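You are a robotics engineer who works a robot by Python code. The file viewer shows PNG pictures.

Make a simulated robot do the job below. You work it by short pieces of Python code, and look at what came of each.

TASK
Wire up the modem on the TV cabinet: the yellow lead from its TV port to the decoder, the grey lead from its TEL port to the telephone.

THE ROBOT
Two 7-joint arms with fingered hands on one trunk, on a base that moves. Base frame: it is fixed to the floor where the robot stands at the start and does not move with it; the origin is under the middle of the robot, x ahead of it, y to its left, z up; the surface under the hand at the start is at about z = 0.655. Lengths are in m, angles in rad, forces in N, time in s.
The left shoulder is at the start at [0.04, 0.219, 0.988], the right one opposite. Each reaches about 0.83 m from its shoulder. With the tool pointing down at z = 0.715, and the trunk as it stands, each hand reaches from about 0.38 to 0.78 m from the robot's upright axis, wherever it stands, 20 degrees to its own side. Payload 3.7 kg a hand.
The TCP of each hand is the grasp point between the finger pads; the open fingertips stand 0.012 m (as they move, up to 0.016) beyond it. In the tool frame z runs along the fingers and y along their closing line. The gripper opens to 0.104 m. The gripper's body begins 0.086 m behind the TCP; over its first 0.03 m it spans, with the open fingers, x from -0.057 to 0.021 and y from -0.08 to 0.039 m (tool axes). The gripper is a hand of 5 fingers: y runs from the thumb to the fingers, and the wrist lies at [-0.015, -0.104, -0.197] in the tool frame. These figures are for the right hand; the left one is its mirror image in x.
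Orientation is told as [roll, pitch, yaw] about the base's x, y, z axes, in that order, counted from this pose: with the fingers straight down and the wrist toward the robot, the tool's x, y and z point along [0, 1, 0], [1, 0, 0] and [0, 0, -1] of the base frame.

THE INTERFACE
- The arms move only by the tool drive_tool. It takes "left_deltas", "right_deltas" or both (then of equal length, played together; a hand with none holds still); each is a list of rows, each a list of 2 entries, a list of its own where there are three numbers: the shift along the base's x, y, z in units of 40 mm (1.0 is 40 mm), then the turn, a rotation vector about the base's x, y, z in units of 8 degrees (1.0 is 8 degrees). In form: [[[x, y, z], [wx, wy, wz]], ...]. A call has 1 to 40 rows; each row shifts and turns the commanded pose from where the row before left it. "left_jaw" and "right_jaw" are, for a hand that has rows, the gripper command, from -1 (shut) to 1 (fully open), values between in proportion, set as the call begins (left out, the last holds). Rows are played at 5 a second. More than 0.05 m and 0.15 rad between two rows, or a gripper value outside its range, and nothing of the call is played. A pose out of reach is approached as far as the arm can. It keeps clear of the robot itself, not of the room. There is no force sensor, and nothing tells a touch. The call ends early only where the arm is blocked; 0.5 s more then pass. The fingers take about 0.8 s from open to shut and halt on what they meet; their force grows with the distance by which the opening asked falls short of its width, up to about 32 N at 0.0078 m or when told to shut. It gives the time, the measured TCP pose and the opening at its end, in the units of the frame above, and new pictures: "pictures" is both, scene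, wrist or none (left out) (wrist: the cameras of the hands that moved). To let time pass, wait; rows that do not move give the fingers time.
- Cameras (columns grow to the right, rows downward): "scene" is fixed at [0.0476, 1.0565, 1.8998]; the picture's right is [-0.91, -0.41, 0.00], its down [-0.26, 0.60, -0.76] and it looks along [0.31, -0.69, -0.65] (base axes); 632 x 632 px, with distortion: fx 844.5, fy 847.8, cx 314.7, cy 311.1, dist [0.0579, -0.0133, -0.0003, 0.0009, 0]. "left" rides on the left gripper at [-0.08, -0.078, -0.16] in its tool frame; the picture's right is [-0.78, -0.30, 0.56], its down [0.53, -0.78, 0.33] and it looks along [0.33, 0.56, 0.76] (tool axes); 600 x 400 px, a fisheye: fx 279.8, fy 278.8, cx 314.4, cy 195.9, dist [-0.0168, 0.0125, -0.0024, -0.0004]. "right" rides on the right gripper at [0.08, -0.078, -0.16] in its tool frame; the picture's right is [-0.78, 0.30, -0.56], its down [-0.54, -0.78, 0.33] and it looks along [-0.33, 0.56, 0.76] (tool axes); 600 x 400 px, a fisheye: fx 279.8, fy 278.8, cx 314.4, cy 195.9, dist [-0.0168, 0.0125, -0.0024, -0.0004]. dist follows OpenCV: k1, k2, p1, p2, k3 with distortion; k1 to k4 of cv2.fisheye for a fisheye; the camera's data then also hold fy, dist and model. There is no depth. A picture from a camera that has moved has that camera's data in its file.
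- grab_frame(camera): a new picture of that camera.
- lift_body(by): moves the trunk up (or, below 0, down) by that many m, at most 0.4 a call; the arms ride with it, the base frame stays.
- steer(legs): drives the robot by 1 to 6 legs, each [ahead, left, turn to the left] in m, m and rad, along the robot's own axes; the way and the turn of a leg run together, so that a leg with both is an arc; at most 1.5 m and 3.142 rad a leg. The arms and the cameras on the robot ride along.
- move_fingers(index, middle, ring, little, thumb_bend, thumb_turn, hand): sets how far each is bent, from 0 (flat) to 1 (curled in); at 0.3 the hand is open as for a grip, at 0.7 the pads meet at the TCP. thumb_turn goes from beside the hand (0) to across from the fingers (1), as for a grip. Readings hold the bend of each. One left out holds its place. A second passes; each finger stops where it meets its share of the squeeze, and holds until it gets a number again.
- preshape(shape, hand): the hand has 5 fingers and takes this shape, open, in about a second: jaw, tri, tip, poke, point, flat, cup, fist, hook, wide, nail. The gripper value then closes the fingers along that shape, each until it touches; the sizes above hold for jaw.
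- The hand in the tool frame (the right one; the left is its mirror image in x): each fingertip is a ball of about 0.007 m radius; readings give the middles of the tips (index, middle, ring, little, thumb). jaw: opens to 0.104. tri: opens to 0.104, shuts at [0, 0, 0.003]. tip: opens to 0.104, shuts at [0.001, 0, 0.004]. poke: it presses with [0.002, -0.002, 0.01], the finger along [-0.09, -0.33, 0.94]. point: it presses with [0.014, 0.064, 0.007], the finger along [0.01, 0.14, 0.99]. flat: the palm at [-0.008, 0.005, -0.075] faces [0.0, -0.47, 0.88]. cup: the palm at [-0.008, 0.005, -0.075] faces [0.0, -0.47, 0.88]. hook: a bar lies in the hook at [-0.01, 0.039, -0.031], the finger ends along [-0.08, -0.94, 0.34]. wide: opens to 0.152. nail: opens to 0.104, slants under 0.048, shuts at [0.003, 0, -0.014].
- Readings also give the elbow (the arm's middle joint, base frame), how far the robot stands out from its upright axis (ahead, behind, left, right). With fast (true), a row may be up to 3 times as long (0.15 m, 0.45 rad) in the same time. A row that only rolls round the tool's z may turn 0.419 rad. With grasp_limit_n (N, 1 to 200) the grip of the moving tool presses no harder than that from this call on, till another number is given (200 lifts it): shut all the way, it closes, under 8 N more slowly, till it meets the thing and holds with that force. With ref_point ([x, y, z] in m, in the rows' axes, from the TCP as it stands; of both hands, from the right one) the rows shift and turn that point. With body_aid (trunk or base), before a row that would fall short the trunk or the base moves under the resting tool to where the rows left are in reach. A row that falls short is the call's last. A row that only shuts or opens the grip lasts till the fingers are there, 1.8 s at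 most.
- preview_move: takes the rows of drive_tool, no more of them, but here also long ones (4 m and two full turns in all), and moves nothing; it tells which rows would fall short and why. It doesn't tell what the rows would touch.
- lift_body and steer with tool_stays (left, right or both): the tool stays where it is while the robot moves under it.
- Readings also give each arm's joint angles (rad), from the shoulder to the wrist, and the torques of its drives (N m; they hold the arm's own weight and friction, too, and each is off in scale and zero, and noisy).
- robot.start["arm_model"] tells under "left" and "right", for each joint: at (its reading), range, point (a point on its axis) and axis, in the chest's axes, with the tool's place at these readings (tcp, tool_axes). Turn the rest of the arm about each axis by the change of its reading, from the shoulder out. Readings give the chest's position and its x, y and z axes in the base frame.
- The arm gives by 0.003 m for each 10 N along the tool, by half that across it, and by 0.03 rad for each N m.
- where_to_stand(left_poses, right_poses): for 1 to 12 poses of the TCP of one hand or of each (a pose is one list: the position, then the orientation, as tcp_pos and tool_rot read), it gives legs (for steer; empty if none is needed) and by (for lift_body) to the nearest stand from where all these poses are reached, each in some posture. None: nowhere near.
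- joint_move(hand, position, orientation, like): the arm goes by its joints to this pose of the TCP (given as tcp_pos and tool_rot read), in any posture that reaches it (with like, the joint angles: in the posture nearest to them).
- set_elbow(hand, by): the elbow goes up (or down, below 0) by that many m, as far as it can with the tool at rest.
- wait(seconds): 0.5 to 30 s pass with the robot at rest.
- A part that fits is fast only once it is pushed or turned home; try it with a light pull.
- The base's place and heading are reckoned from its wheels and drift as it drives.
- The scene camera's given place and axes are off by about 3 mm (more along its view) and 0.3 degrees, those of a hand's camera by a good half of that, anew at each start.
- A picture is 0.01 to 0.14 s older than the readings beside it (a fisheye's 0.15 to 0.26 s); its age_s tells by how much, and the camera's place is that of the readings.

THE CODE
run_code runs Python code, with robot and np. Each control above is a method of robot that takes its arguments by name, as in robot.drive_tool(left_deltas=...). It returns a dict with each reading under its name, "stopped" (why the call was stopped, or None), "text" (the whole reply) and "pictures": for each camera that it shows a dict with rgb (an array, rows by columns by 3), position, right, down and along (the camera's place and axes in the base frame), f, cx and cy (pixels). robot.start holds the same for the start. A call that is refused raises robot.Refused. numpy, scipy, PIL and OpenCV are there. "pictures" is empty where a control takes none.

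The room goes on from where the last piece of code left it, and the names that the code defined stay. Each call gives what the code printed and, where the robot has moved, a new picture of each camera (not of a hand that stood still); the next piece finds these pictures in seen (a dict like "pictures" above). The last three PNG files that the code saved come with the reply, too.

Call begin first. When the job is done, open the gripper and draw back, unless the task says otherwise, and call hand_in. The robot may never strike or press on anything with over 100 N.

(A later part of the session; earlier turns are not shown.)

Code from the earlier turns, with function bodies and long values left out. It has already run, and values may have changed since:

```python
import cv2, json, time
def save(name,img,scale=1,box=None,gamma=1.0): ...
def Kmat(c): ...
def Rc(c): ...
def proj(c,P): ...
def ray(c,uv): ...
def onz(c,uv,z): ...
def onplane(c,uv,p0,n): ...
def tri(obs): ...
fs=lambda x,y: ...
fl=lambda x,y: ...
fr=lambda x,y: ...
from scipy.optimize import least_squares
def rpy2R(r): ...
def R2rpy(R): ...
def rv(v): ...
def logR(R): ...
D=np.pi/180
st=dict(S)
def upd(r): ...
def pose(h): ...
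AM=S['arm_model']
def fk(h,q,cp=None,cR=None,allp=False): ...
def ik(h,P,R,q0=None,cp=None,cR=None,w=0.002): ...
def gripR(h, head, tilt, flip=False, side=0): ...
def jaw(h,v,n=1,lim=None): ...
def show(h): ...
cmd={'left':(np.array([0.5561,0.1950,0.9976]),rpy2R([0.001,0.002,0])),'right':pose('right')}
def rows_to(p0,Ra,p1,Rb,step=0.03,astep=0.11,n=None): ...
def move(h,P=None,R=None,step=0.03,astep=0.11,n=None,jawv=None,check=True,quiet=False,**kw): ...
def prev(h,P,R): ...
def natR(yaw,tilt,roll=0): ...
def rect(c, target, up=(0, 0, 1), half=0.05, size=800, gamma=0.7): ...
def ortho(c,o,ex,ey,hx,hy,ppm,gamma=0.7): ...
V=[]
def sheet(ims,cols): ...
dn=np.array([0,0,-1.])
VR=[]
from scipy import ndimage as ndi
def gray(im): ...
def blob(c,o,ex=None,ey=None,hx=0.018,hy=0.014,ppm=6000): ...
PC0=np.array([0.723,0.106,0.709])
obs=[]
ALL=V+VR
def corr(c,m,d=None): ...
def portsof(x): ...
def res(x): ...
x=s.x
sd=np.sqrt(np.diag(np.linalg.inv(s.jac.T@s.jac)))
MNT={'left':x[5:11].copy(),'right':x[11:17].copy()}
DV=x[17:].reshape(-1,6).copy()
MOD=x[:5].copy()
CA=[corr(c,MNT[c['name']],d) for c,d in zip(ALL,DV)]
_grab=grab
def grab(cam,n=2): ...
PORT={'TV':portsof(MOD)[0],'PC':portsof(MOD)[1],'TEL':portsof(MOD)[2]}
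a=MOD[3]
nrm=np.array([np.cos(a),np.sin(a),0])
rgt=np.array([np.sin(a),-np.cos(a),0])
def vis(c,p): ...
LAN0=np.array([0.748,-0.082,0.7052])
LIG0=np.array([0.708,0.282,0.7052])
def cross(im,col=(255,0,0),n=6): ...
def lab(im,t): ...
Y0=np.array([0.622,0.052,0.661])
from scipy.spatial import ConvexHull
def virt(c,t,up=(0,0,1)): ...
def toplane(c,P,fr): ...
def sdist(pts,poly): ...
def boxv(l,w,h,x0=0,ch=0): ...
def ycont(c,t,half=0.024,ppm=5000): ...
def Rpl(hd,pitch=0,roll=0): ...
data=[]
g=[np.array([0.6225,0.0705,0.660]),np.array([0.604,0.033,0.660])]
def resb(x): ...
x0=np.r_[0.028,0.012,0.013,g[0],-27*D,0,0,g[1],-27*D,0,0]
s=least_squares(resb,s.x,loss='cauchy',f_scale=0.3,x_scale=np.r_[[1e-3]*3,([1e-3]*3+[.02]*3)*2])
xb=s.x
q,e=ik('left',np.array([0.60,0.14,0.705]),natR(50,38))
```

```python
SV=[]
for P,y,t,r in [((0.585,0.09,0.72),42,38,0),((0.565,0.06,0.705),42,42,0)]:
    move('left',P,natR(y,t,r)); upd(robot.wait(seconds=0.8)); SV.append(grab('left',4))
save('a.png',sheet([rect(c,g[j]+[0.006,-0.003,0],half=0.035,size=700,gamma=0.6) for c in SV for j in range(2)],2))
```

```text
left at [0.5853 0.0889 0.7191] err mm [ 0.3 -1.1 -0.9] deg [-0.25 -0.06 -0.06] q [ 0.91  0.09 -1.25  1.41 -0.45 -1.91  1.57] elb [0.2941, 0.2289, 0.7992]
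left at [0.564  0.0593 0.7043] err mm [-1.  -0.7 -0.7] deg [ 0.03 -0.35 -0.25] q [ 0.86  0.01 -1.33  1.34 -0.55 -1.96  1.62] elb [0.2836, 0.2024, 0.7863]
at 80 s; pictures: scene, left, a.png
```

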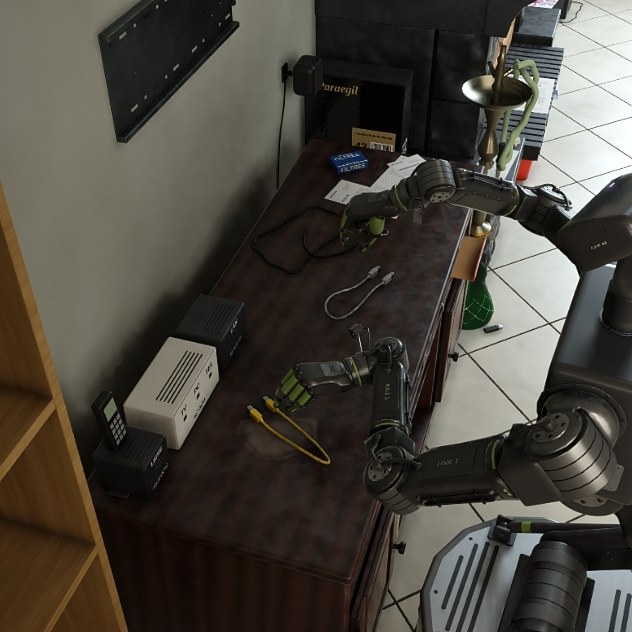

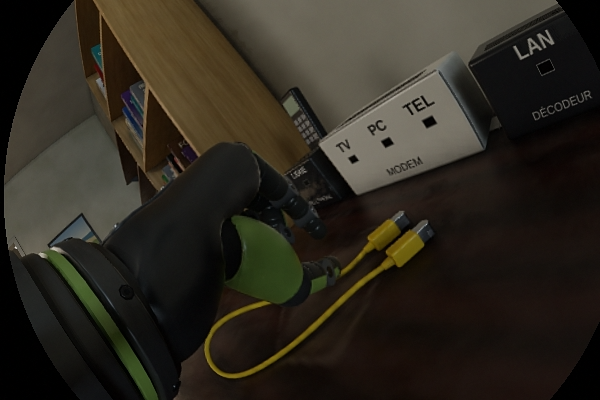

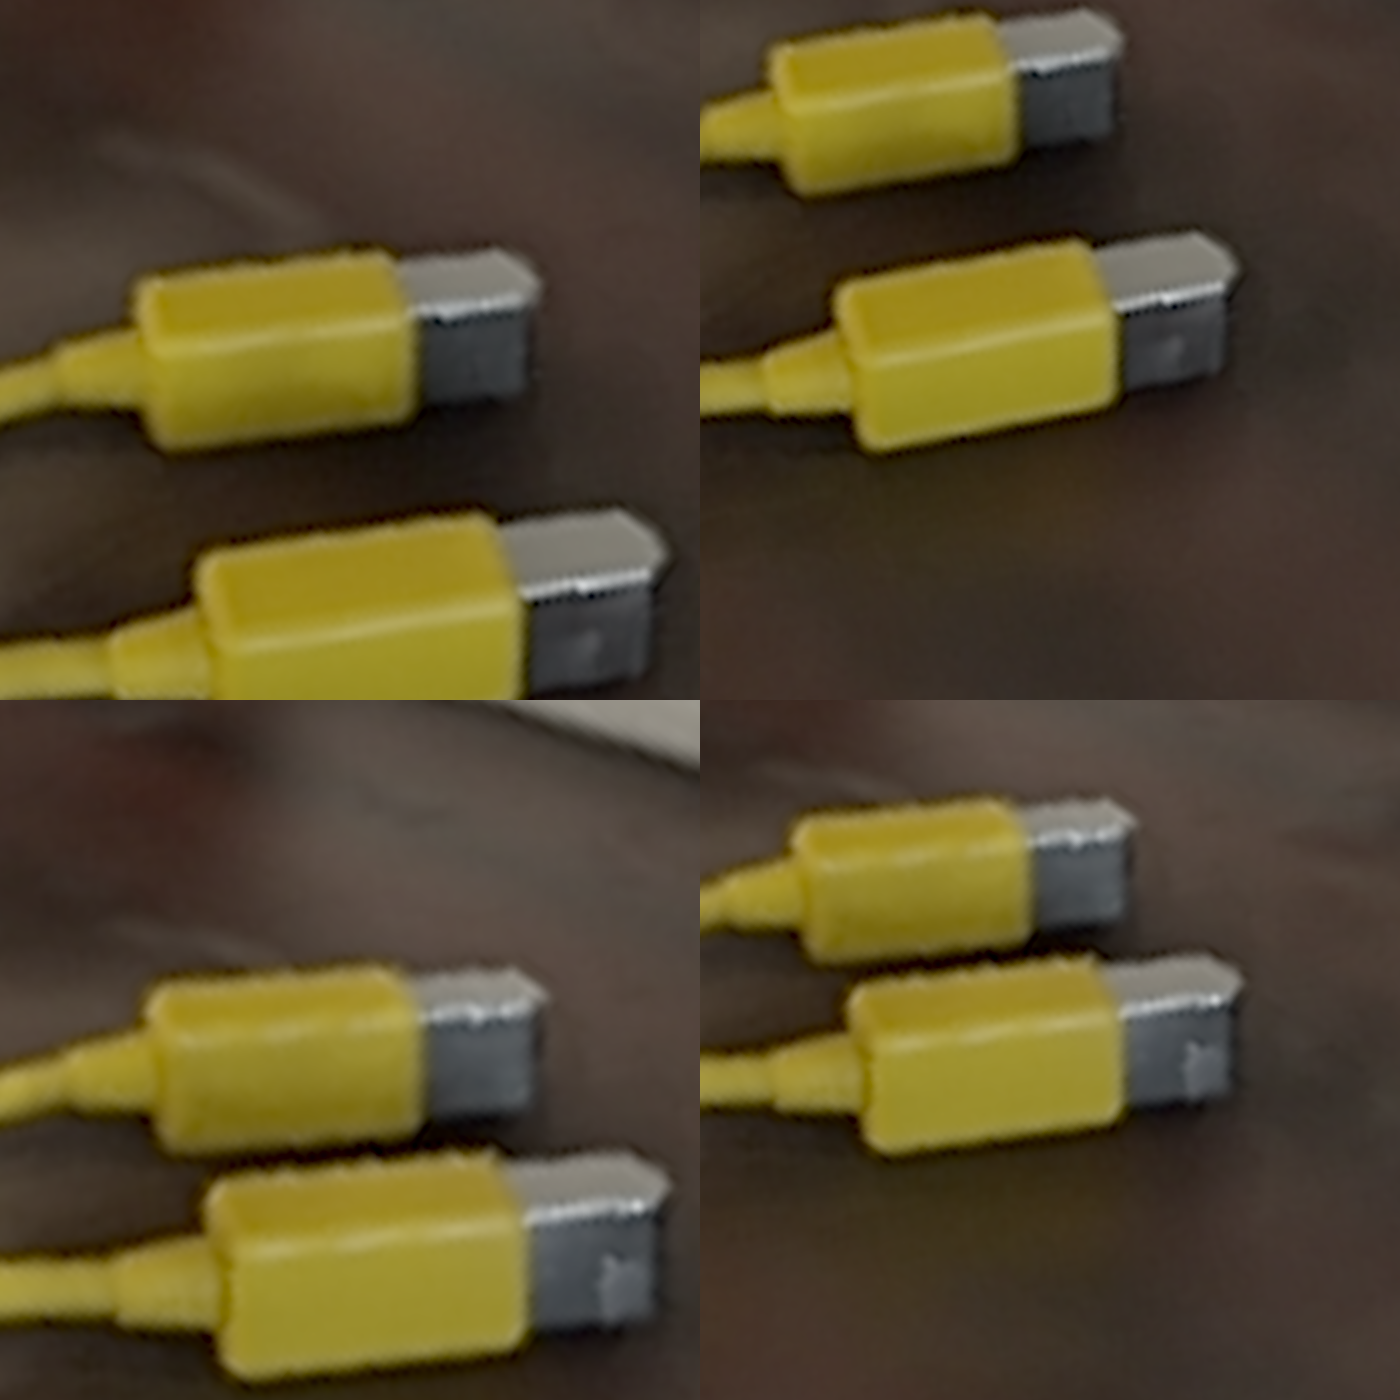

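```python
move('left',(0.58,0.10,0.80),natR(20,30))
move('left',(0.58,0.08,0.80),natR(-40,30))
for P,y,t,r in [((0.59,0.03,0.73),-70,38,0),((0.585,0.03,0.71),-85,42,0)]:
    q,e=ik('left',np.array(P),natR(y,t,r)); pts=fk('left',q,allp=True)[2]; print(q,e,pts[3],pts[5])
    if e>0.002: break
    move('left',P,natR(y,t,r)); upd(robot.wait(seconds=0.8)); SV.append(grab('left',4))
save('a.png',sheet([rect(c,g[j]+[0.006,-0.003,0],half=0.035,size=700,gamma=0.5) for c in SV[2:] for j in range(2)],2))
save('b.png',sheet([lab(ortho(CA[i],PORT[k],rgt,dn,0.014,0.011,12000,0.35),str(i)+k) for i,k in [(0,'PC'),(0,'TEL'),(1,'TV'),(1,'PC'),(1,'TEL'),(2,'TV'),(2,'PC'),(2,'TEL'),(3,'TV'),(4,'TV'),(8,'TV'),(8,'LIG'),(5,'LIG'),(0,'LAN')]]+[ortho(SV[1],PORT[k],rgt,dn,0.014,0.011,12000,0.35) for k in ['TEL','LAN']],4))
```

```text
left at [0.5806 0.0984 0.8014] err mm [ 0.6 -1.6  1.4] deg [-0.24 -0.05 -0.32] q [ 0.98  0.35 -1.09  1.85 -0.13 -1.74  1.26] elb [0.296, 0.3074, 0.8269]
left at [0.5802 0.0804 0.7996] err mm [ 0.2  0.4 -0.4] deg [-0.28  0.21 -0.02] q [ 1.13  0.81 -1.22  1.81  0.87 -0.54  0.46] elb [0.2539, 0.4363, 0.8981]
[ 0.7368  0.3246 -0.5015  1.2254  1.6729 -0.9982 -1.1243] 2.509183044437507e-06 [0.2571 0.3114 0.7761] [0.5345 0.2267 0.8211]
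left at [0.5903 0.0302 0.7287] err mm [ 0.3  0.2 -1.3] deg [-0.26  0.24 -0.32] q [ 0.94  0.53 -1.01  1.23  2.18 -0.72 -1.27] elb [0.2747, 0.3655, 0.8309]
[ 0.8808  0.2127 -0.4666  0.7864  1.8573 -1.3264 -1.5165] 7.953459218069238e-06 [0.2912 0.2784 0.8029] [0.5817 0.2402 0.7867]
left at [0.586 0.029 0.708] err mm [ 1. -1. -2.] deg [-0.37  0.31  0.01] q [ 0.98  0.35 -0.91  0.79  2.31 -1.18 -1.61] elb [0.2993, 0.3111, 0.8313]
at 87 s; pictures: scene, left, a.png, b.png
```

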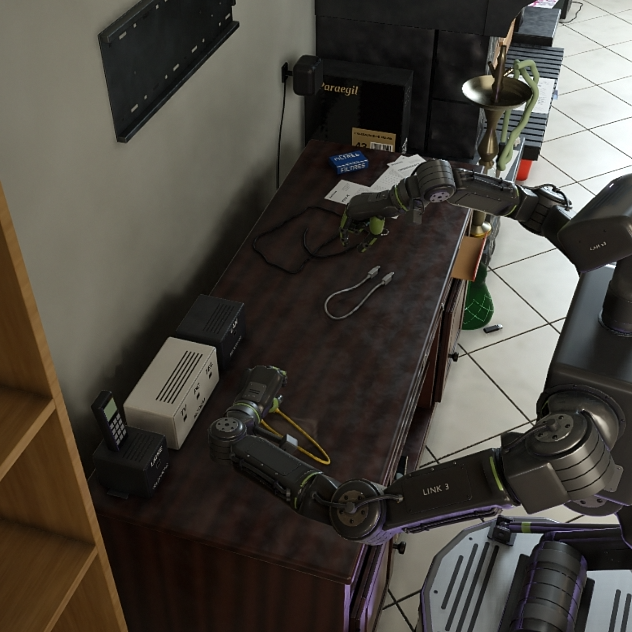

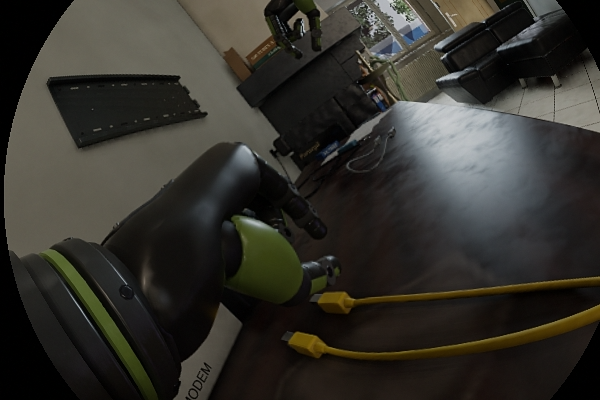

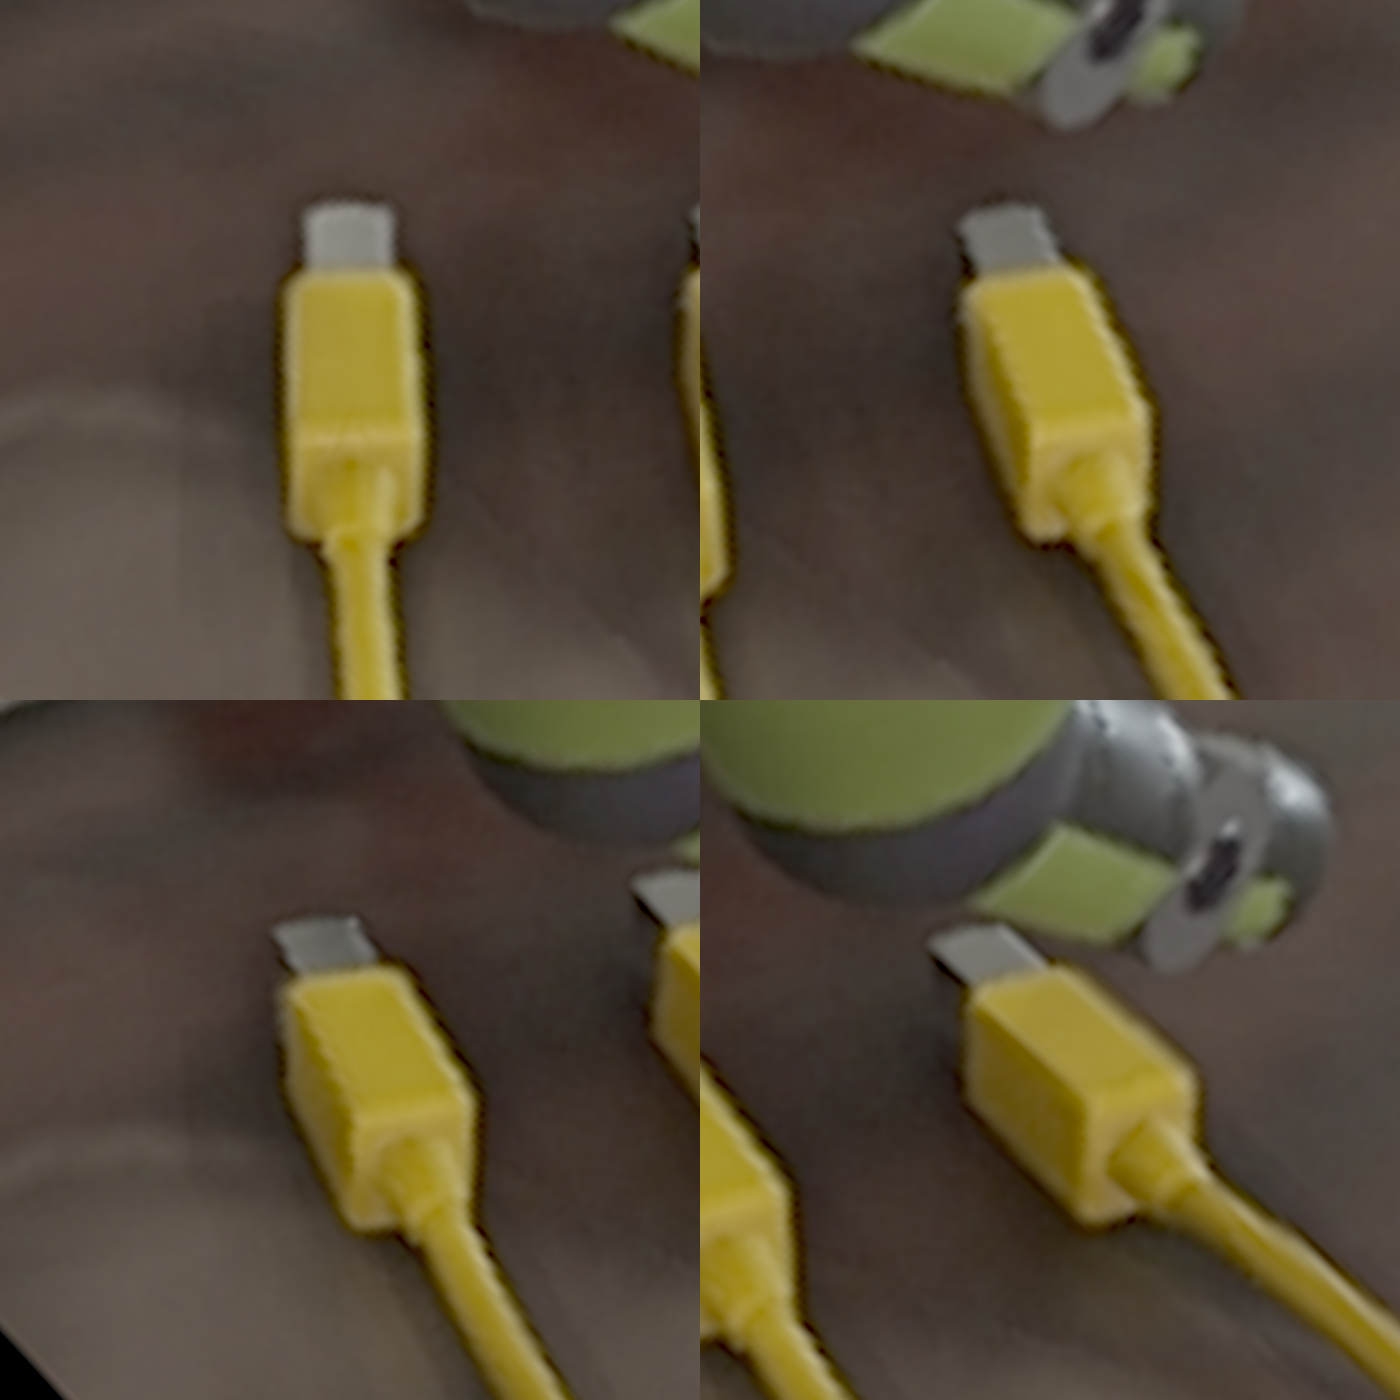

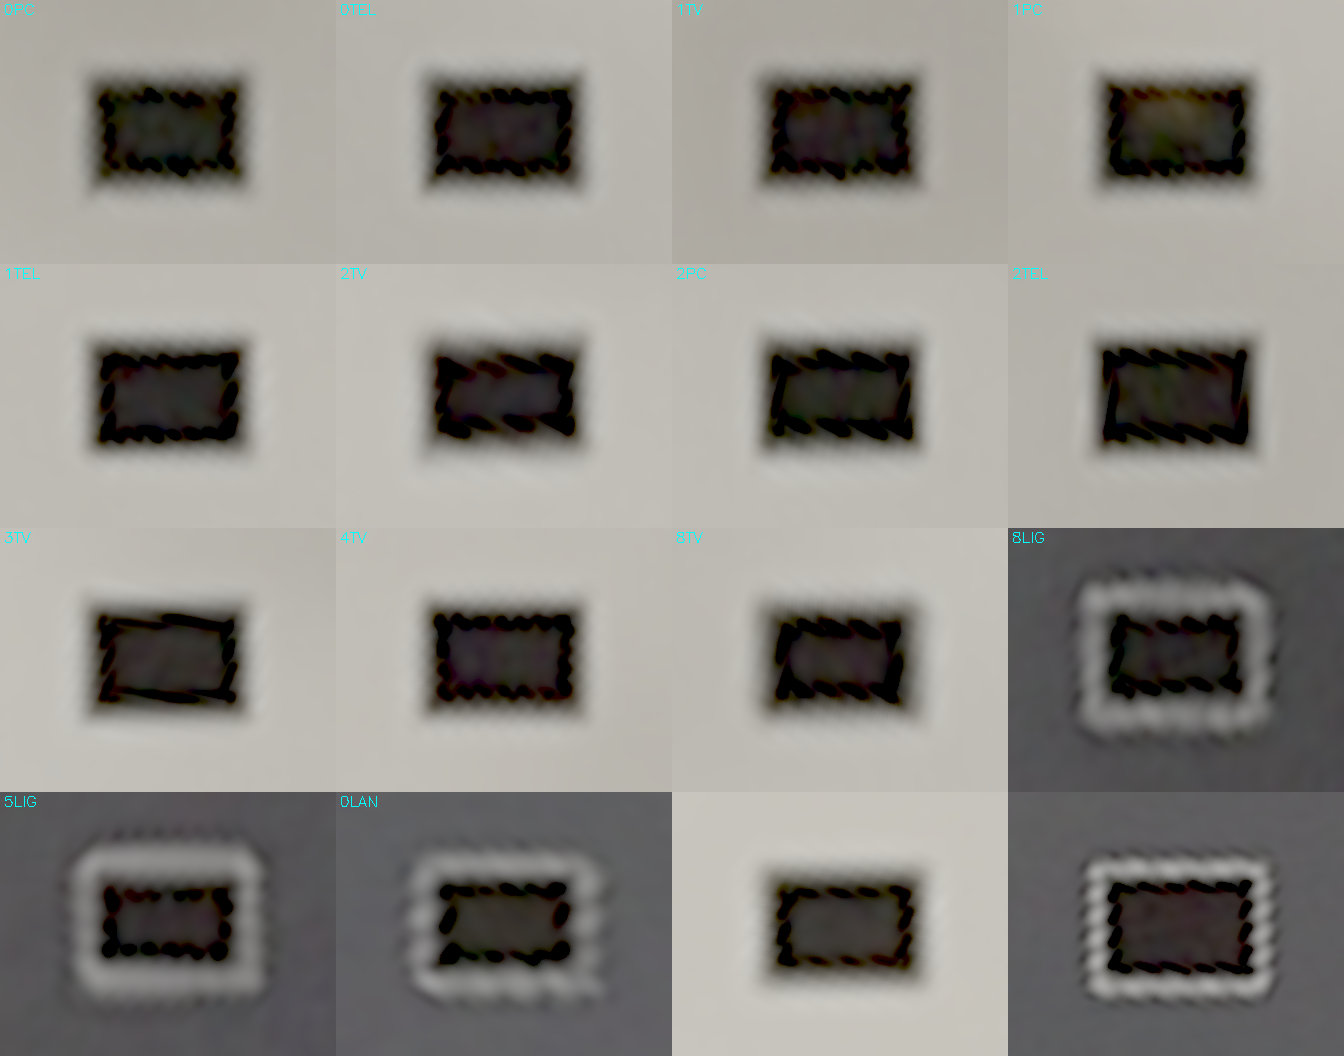

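```python
move('left',(0.58,0.08,0.80),natR(-50,30)); move('left',(0.56,0.15,0.84),natR(0,20))
data=[]
for j in range(2):
    for i in [0,1,2,5,6,7,8,9]:
        if j==1 and i in(1,2): continue
        data.append((j,CA[i])+ycont(CA[i],g[j]))
    for c in SV[:1]+SV[2:]: data.append((j,c)+ycont(c,g[j]))
def resb(x):
    out=[]
    for n,(j,c,fr,pts) in enumerate(data):
        p=x[3+6*j:6+6*j]; R=Rpl(*x[6+6*j:9+6*j]); vv=p+boxv(*x[:3],ch=0.0006)@R.T
        out.append(sdist(pts+x[15+2*n:17+2*n],toplane(c,vv,fr)))
    return np.r_[np.concatenate(out)*1e3,x[15:]*1e3*1.0]
x0=np.r_[0.026,0.011,0.0135,0.6215,0.070,0.6615,-26*D,0,0,0.6035,0.0335,0.6615,-26*D,0,0,np.zeros(2*len(data))]
s=least_squares(resb,x0,loss='arctan',f_scale=0.5,x_scale=np.r_[[1e-3]*3,([1e-3]*3+[.02]*3)*2,[1e-3]*2*len(data)])
xb=s.x; print(xb[:3],xb[3:6],xb[6:9]/D,xb[9:12],xb[12:15]/D); print(np.round(xb[15:]*1e3,1))
E=[(i,j) for i in range(8) for j in range(i) if bin(i^j).count('1')==1]
def wire(im,c,fr,half,vv,col,off=(0,0),edges=E):
    ppm=im.shape[0]/(2*half); q=(toplane(c,vv,fr)-off+half)*ppm-.5
    for i,j in edges: cv2.line(im,tuple(np.round(q[i]*16).astype(int)),tuple(np.round(q[j]*16).astype(int)),col,1,cv2.LINE_AA,4)
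ims=[]
for n,(j,c,fr,pts) in enumerate(data):
    if n in (0,7,8,9,16,17): 
        im=ortho(c,fr[0],fr[1],fr[2],0.03,0.03,10000,0.6); p=xb[3+6*j:6+6*j]; R=Rpl(*xb[6+6*j:9+6*j]); off=xb[15+2*n:17+2*n]
        wire(im,c,fr,0.03,p+boxv(*xb[:3])@R.T,(255,0,0),off); wire(im,c,fr,0.03,p+boxv(0.012,0.008,0.0117,xb[0]/2+0.006)@R.T,(0,255,255),off); ims.append(im)
save('a.png',sheet(ims,3))
```

```text
left at [0.5779 0.0812 0.8009] err mm [-2.1  1.2  0.9] deg [-0.29 -0.05 -0.22] q [ 1.35  0.85 -1.49  1.7   1.5  -0.33 -0.09] elb [0.2601, 0.4438, 0.942]
left at [0.5608 0.1503 0.8395] err mm [ 0.8  0.3 -0.5] deg [-0.54 -0.11  0.09] q [ 1.31  0.78 -1.25  2.03  0.53 -1.38  1.21] elb [0.2727, 0.4298, 0.9314]
[0.0255 0.0117 0.0127] [0.6213 0.0702 0.6603] [-25.8354   0.3146   1.1918] [0.604  0.0333 0.6597] [-25.6322   0.223   -0.8107]
[-0.3  0.1 -0.   0.  -0.2  0.2 -0.2 -0.  -0.   0.2 -0.1  0.1 -0.2  0.1  0.  -0.2  0.2  1.6  0.6 -0.1  0.2 -0.3  0.2  0.2 -0.2  0.   0.2  0.1 -0.   0.1 -0.1
  0.2  0.3 -0.3  0.5  1.7  0.6 -0.1 -0.1 -0.1]
at 91 s; pictures: scene, left, a.png
```

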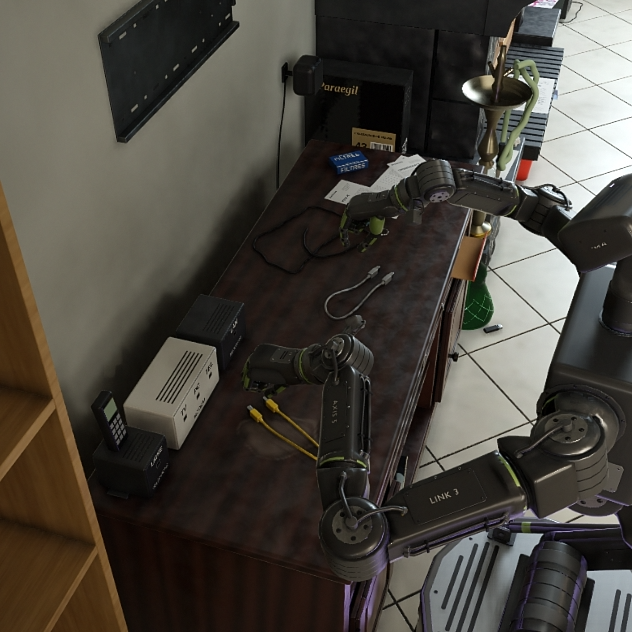

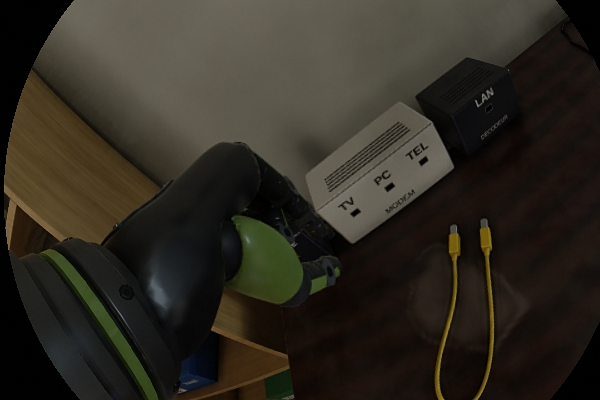

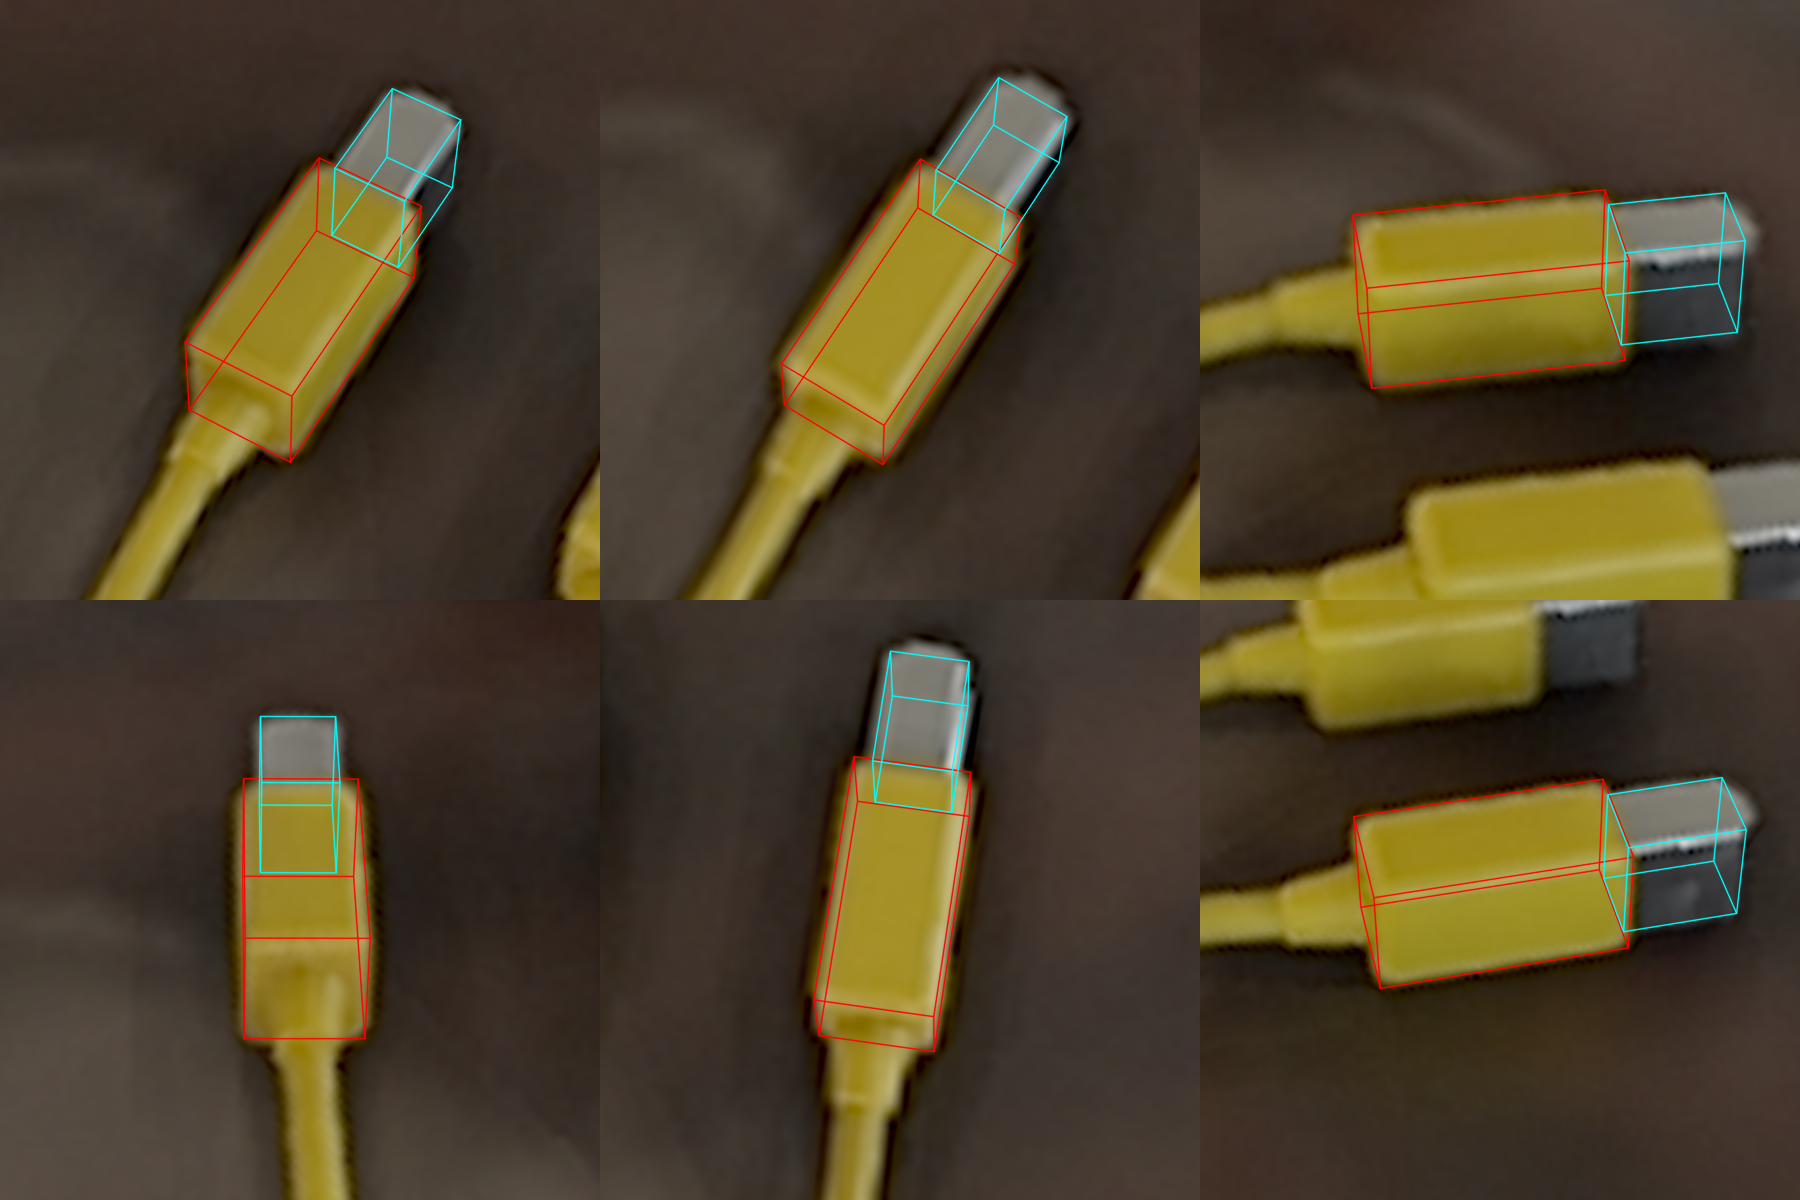

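```python
rng=np.random.default_rng(0)
def iks(h,P,R,n=14,cp=None,cR=None):
    rg=np.array(AM[h]['range']); sols=[]
    for i in range(n):
        q0=rg[:,0]+(rg[:,1]-rg[:,0])*rng.uniform(.1,.9,7)
        q,e=ik(h,np.array(P),R,q0,cp,cR)
        if e<0.001 and not any(np.abs(q-k).max()<0.3 for k in sols): sols.append(q)
    return sols
def margin(h,q): rg=np.array(AM[h]['range']); return np.minimum(q-rg[:,0],rg[:,1]-q).min()
HD=MOD[3]/D
t0=time.time()
for tilt in [15,30]:
  for by in [-0.1,0.05]:
    cp=np.array([0.0026,by,0.9865])
    P=PORT['TV']-nrm*0.016; R=gripR('left',HD,tilt,side=-90)
    for q in iks('left',P,R,8,cp):
        pts=fk('left',q,cp,allp=True)[2]; print(tilt,by,np.round(q,2),round(margin('left',q),2),'elb',pts[3],'wr',pts[5])
print(time.time()-t0)
```

```text
15 0.05 [ 1.17  0.17 -0.46  0.24  1.44 -1.22  1.61] 0.21 elb [0.3365 0.3156 0.8805] wr [0.6201 0.343  0.8097]
15 0.05 [ 1.32  0.01  1.97  0.25  2.22  1.28 -1.78] 0.21 elb [0.3458 0.2919 0.9008] wr [0.6201 0.3429 0.8097]
15 0.05 [ 1.22  0.23 -1.13  0.25 -1.03  1.13 -1.55] 0.22 elb [0.3378 0.3243 0.8883] wr [0.62   0.3429 0.8097]
30 -0.1 [ 0.99  0.45 -0.39  0.55  1.46 -1.18  1.8 ] 0.52 elb [0.2929 0.2499 0.8442] wr [0.5771 0.3149 0.8096]
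30 -0.1 [ 1.12  0.57 -1.07  0.56 -1.04  1.01 -1.38] 0.52 elb [0.2934 0.2763 0.8747] wr [0.577  0.3148 0.8096]
30 0.05 [ 1.09  0.48 -1.18  0.9  -1.28  0.72 -0.95] 0.87 elb [0.3008 0.4007 0.8599] wr [0.577  0.3149 0.8096]
30 0.05 [ 1.5  -0.27  2.2   0.9   2.21  1.19 -1.97] 0.13 elb [0.3489 0.1996 0.9539] wr [0.577  0.3149 0.8097]
26.65816903114319
at 91 s; pictures: none, as the robot has not moved
```

```python
ZT=0.654
def opening(w): return w/0.104*2-1
def pick_pose(h,pc,hd,tilt,back=0.003,hz=0.0075):
    R=gripR(h,hd,tilt); u=np.array([np.cos(hd*D),np.sin(hd*D),0])
    b=np.array(pc)-u*back; b[2]=ZT+hz
    return b-R@np.array([0,0,0.0035]),R
pl1=xb[3:6].copy(); hd1=xb[6]/D
Pg,Rg=pick_pose('left',pl1,hd1,28)
print(Pg); prev('left',Pg+[0,0,0.03],Rg)
move('left',Pg+[0,0,0.10],Rg,jawv=opening(0.028))
move('left',Pg+[0,0,0.03],Rg)
move('right',(0.62,-0.12,0.78),natR(50,35)); move('right',(0.645,-0.06,0.715),natR(55,42))
upd(robot.wait(seconds=0.8)); show('left')
cl,cr=grab('left',3),grab('right',3)
def tips(h):
    p,R=pose(h); return p+np.array(st[h+'_fingertips'])@R.T
def circ(im,c,fr,half,P,r,col):
    ppm=im.shape[0]/(2*half)
    for p in np.atleast_2d(P):
        q=(toplane(c,p,fr)[0]+half)*ppm-.5; sc_=((fr[0]-c['position'])@fr[3])/((p-c['position'])@fr[3])
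        cv2.circle(im,tuple(np.round(q*16).astype(int)),int(r*ppm*sc_*16),col,1,cv2.LINE_AA,4)
BODY=(0.025,0.0115,0.0135); NOSE=(0.012,0.008,0.0117,0.0185)
def view(c,t,half=0.05,size=700,gamma=0.55,plugs=(),balls=None,up=(0,0,1),ports=()):
    fr=virt(c,t,up); im=ortho(c,fr[0],fr[1],fr[2],half,half,size/(2*half),gamma)
    for p,R in plugs:
        wire(im,c,fr,half,p+boxv(*BODY)@R.T,(255,0,0)); wire(im,c,fr,half,p+boxv(*NOSE)@R.T,(0,255,255))
    if balls is not None: circ(im,c,fr,half,balls,0.007,(255,0,255))
    for p in ports:
        wire(im,c,fr,half,np.array([p+rgt*0.00625*i+dn*0.00425*j for i,j in[(-1,-1),(1,-1),(1,1),(-1,1)]]),(0,255,0),edges=[(0,1),(1,2),(2,3),(3,0)])
    return im
pl=[(pl1,Rpl(hd1*D))]
save('a.png',np.hstack([view(cl,pl1+[0,0,0.015],0.06,plugs=pl,balls=tips('left')),view(cr,pl1+[-0.02,0.01,0.04],0.08,plugs=pl,balls=tips('left'))]))
```

```text
[0.6171 0.0722 0.6646]
every row is in reach
left fingertips at the last pose, as now bent (base frame): [[0.626, 0.084, 0.691], [0.589, 0.083, 0.731], [0.571, 0.087, 0.731], [0.558, 0.092, 0.73], [0.612, 0.058, 0.691]]
left at [0.6167 0.0718 0.7625] err mm [-0.4 -0.4 -2.1] deg [-0.06 -0.25  0.18] q [ 1.13  0.22 -1.12  1.48  0.27 -1.82  2.15] elb [0.3244, 0.2704, 0.8599]
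left at [0.6153 0.0704 0.6924] err mm [-1.8 -1.8 -2.2] deg [ 0.02 -0.35  0.01] q [ 1.02  0.21 -1.18  1.4   0.19 -1.69  2.22] elb [0.3111, 0.2662, 0.8294]
right at [ 0.6191 -0.1219  0.7807] err mm [-0.9 -1.9  0.7] deg [0.08 0.18 0.27] q [ 0.87  0.7  -0.79  1.48  1.63 -0.62 -0.63] elb [0.2459, -0.4126, 0.8365]
right at [ 0.6447 -0.0609  0.7158] err mm [-0.3 -0.9  0.8] deg [0.19 0.08 0.33] q [ 0.78  0.42 -0.68  1.15  1.88 -0.65 -1.19] elb [0.2584, -0.3352, 0.7912]
left tip w 0.0268 bend [0.59, 0.93, 0.95, 0.96, 0.59, 1.0] 
   tips [[0.0007, 0.0213, 0.0037], [0.009, -0.0035, -0.0466], [0.0261, -0.0074, -0.0554], [0.0373, -0.0076, -0.0605], [-0.0005, -0.0221, 0.0034]]
at 99 s; pictures: scene, right, left, a.png
```

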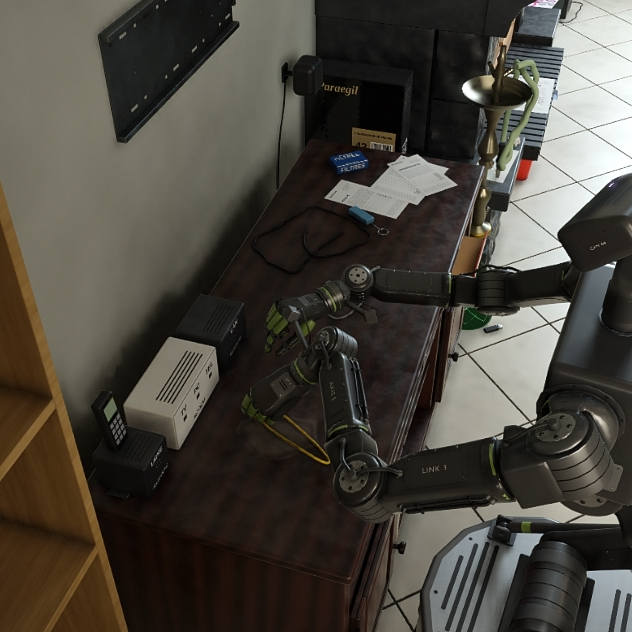

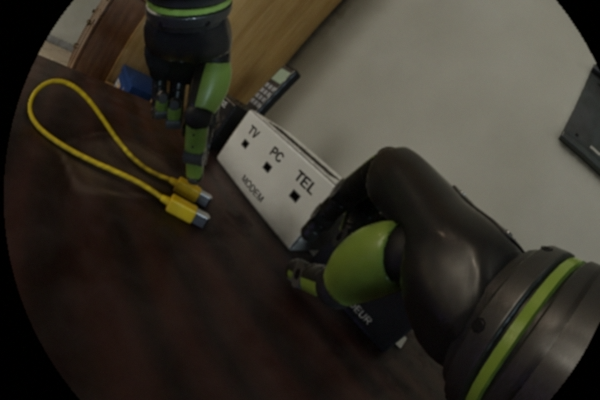

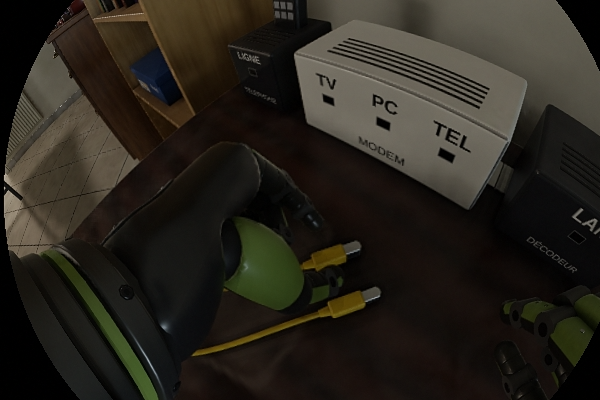

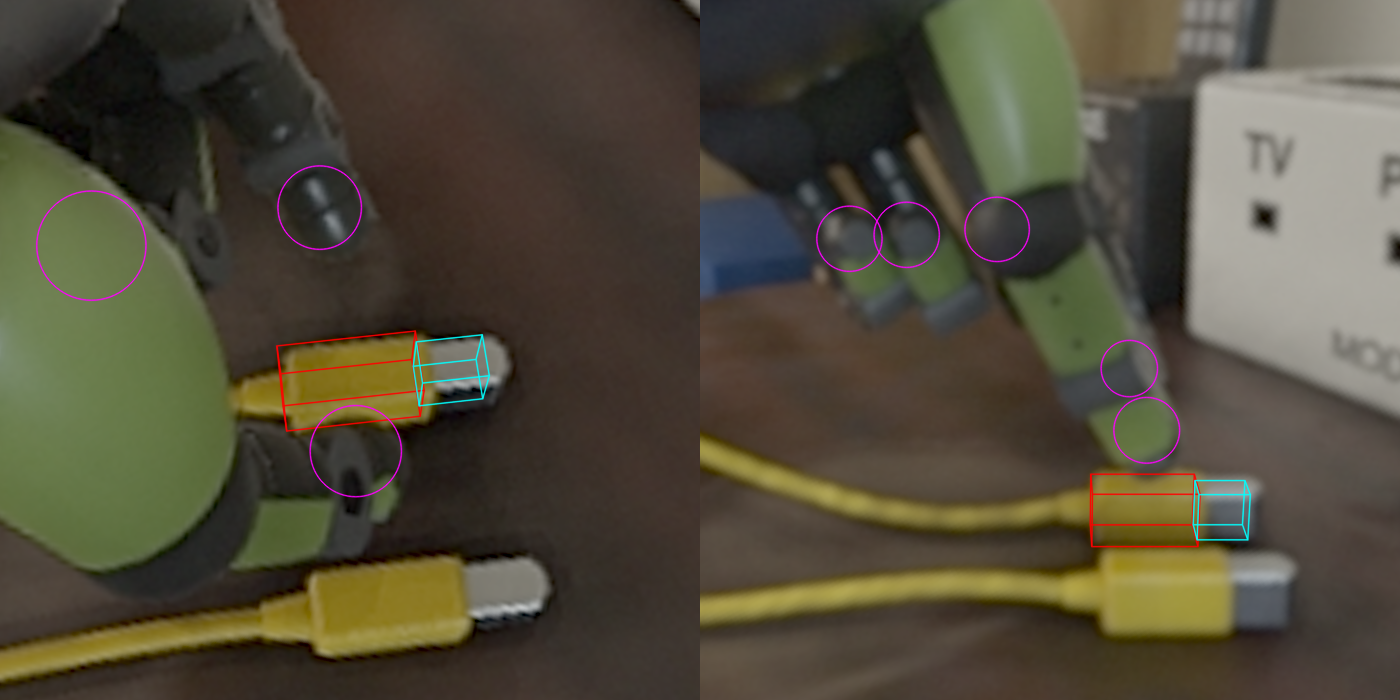

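```python
def nudge(h,dp=(0,0,0),dw=(0,0,0),n=None,about=None,step=0.004,**kw):
    p,R=cmd[h]; Rw=rv(np.array(dw,float)); P=p+np.array(dp,float)
    if about is not None: P=np.array(about)+Rw@(p-np.array(about))+np.array(dp)
    return move(h,P,Rw@R,step=step,astep=0.04,n=n,quiet=True,**kw)
def servo(h,P,R=None,it=3,tol=0.0008,**kw):
    for i in range(it):
        p,Rm=pose(h); e=np.array(P)-p; w=np.zeros(3) if R is None else logR(R@Rm.T)
        if np.linalg.norm(e)<tol and np.linalg.norm(w)<0.008: break
        nudge(h,e,w,**kw)
    print('servo',h,pose(h)[0],'err',np.round((pose(h)[0]-P)*1e3,1),'cmd-off',np.round((cmd[h][0]-P)*1e3,1))
u1=np.array([np.cos(hd1*D),np.sin(hd1*D),0]); pl1=pl1+u1*0.001
Pg,Rg=pick_pose('left',pl1,hd1,28,hz=0.0085)
move('left',Pg+[0,0,0.006],Rg,step=0.006); servo('left',Pg+[0,0,0.001],Rg)
upd(robot.wait(seconds=0.6)); cl,cr=grab('left',3),grab('right',3)
pl=[(pl1,Rpl(hd1*D))]
save('a.png',np.hstack([view(cl,pl1,0.035,plugs=pl,balls=tips('left')),view(cr,pl1,0.035,plugs=pl,balls=tips('left'))]))
print(tips('left'),st['left_joint torques'])
```

```text
left at [0.6193 0.0726 0.6689] err mm [ 1.3  0.8 -2.7] deg [ 0.05 -0.43  0.06] q [ 0.99  0.2  -1.19  1.36  0.16 -1.64  2.24] elb [0.3067, 0.2638, 0.8216]
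servo left [0.6177 0.0704 0.6684] err [-0.3 -1.4  1.8] cmd-off [ 0.2 -0.7  1.1]
[[0.6277 0.0891 0.6647]
 [0.5889 0.0805 0.7051]
 [0.5699 0.0854 0.7048]
 [0.5587 0.0906 0.704 ]
 [0.6095 0.0497 0.6656]] [11.34, -0.27, 3.25, 2.91, -0.4, -0.16, -0.08]
at 102 s; pictures: scene, left, a.png
```

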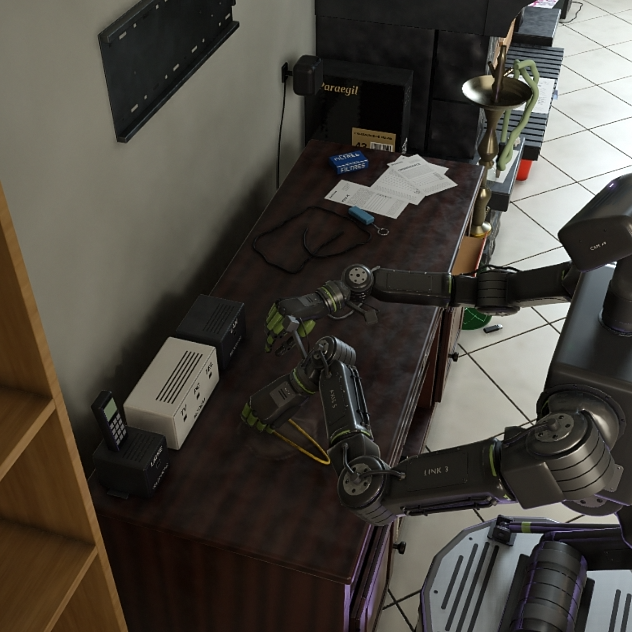

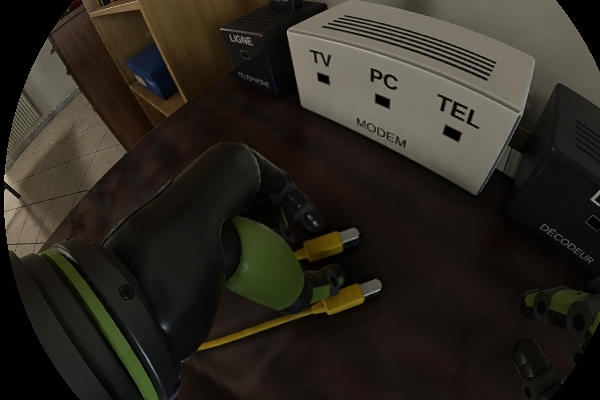

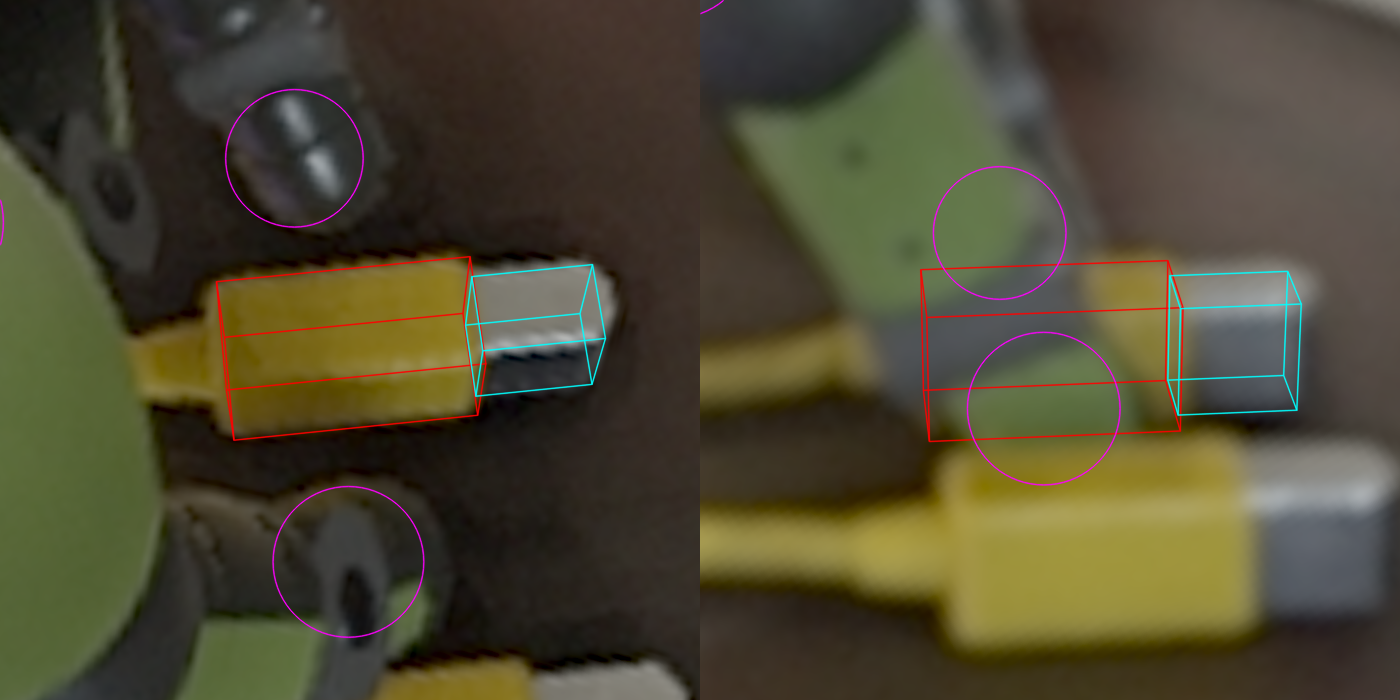

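```python
nudge('left',(0,0.001,-0.003)); print(pose('left')[0],cmd['left'][0],tips('left')[[0,4]],st['left_joint torques'])
jaw('left',opening(0.018),3); print(pose('left')[0],tips('left')[[0,4]]); show('left')
jaw('left',-1,6,lim=25); print(pose('left')[0],tips('left')[[0,4]]); show('left')
upd(robot.wait(seconds=0.6)); cl,cr=grab('left',3),grab('right',3)
save('a.png',np.hstack([view(cl,pl1,0.035,plugs=pl,balls=tips('left')),view(cr,pl1,0.035,plugs=pl,balls=tips('left'))]))
```

```text
[0.6188 0.0703 0.6668] [0.6182 0.0721 0.6647] [[0.6292 0.0889 0.6632]
 [0.611  0.0493 0.6656]] [9.67, 0.53, 2.72, 1.22, 0.12, -0.21, -0.14]
[0.6191 0.0708 0.6658] [[0.6252 0.0785 0.6648]
 [0.6158 0.0585 0.6653]]
left tip w 0.0168 bend [0.69, 0.96, 0.99, 1.0, 0.64, 1.0] 
   tips [[-0.0014, 0.0096, 0.0019], [0.0079, -0.0022, -0.0529], [0.0245, -0.0066, -0.0615], [0.0352, -0.0084, -0.066], [-0.0019, -0.0125, 0.0016]]
[0.6188 0.0707 0.6657] [[0.6239 0.0779 0.664 ]
 [0.6155 0.0584 0.6652]]
left tip w 0.0135 bend [0.7, 1.0, 1.0, 1.0, 0.64, 1.0] 
   tips [[-0.0004, 0.0087, 0.0022], [0.0074, -0.0022, -0.059], [0.0251, -0.0045, -0.0656], [0.0369, -0.0058, -0.0707], [-0.0019, -0.0125, 0.0016]]
at 106 s; pictures: scene, left, a.png
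```

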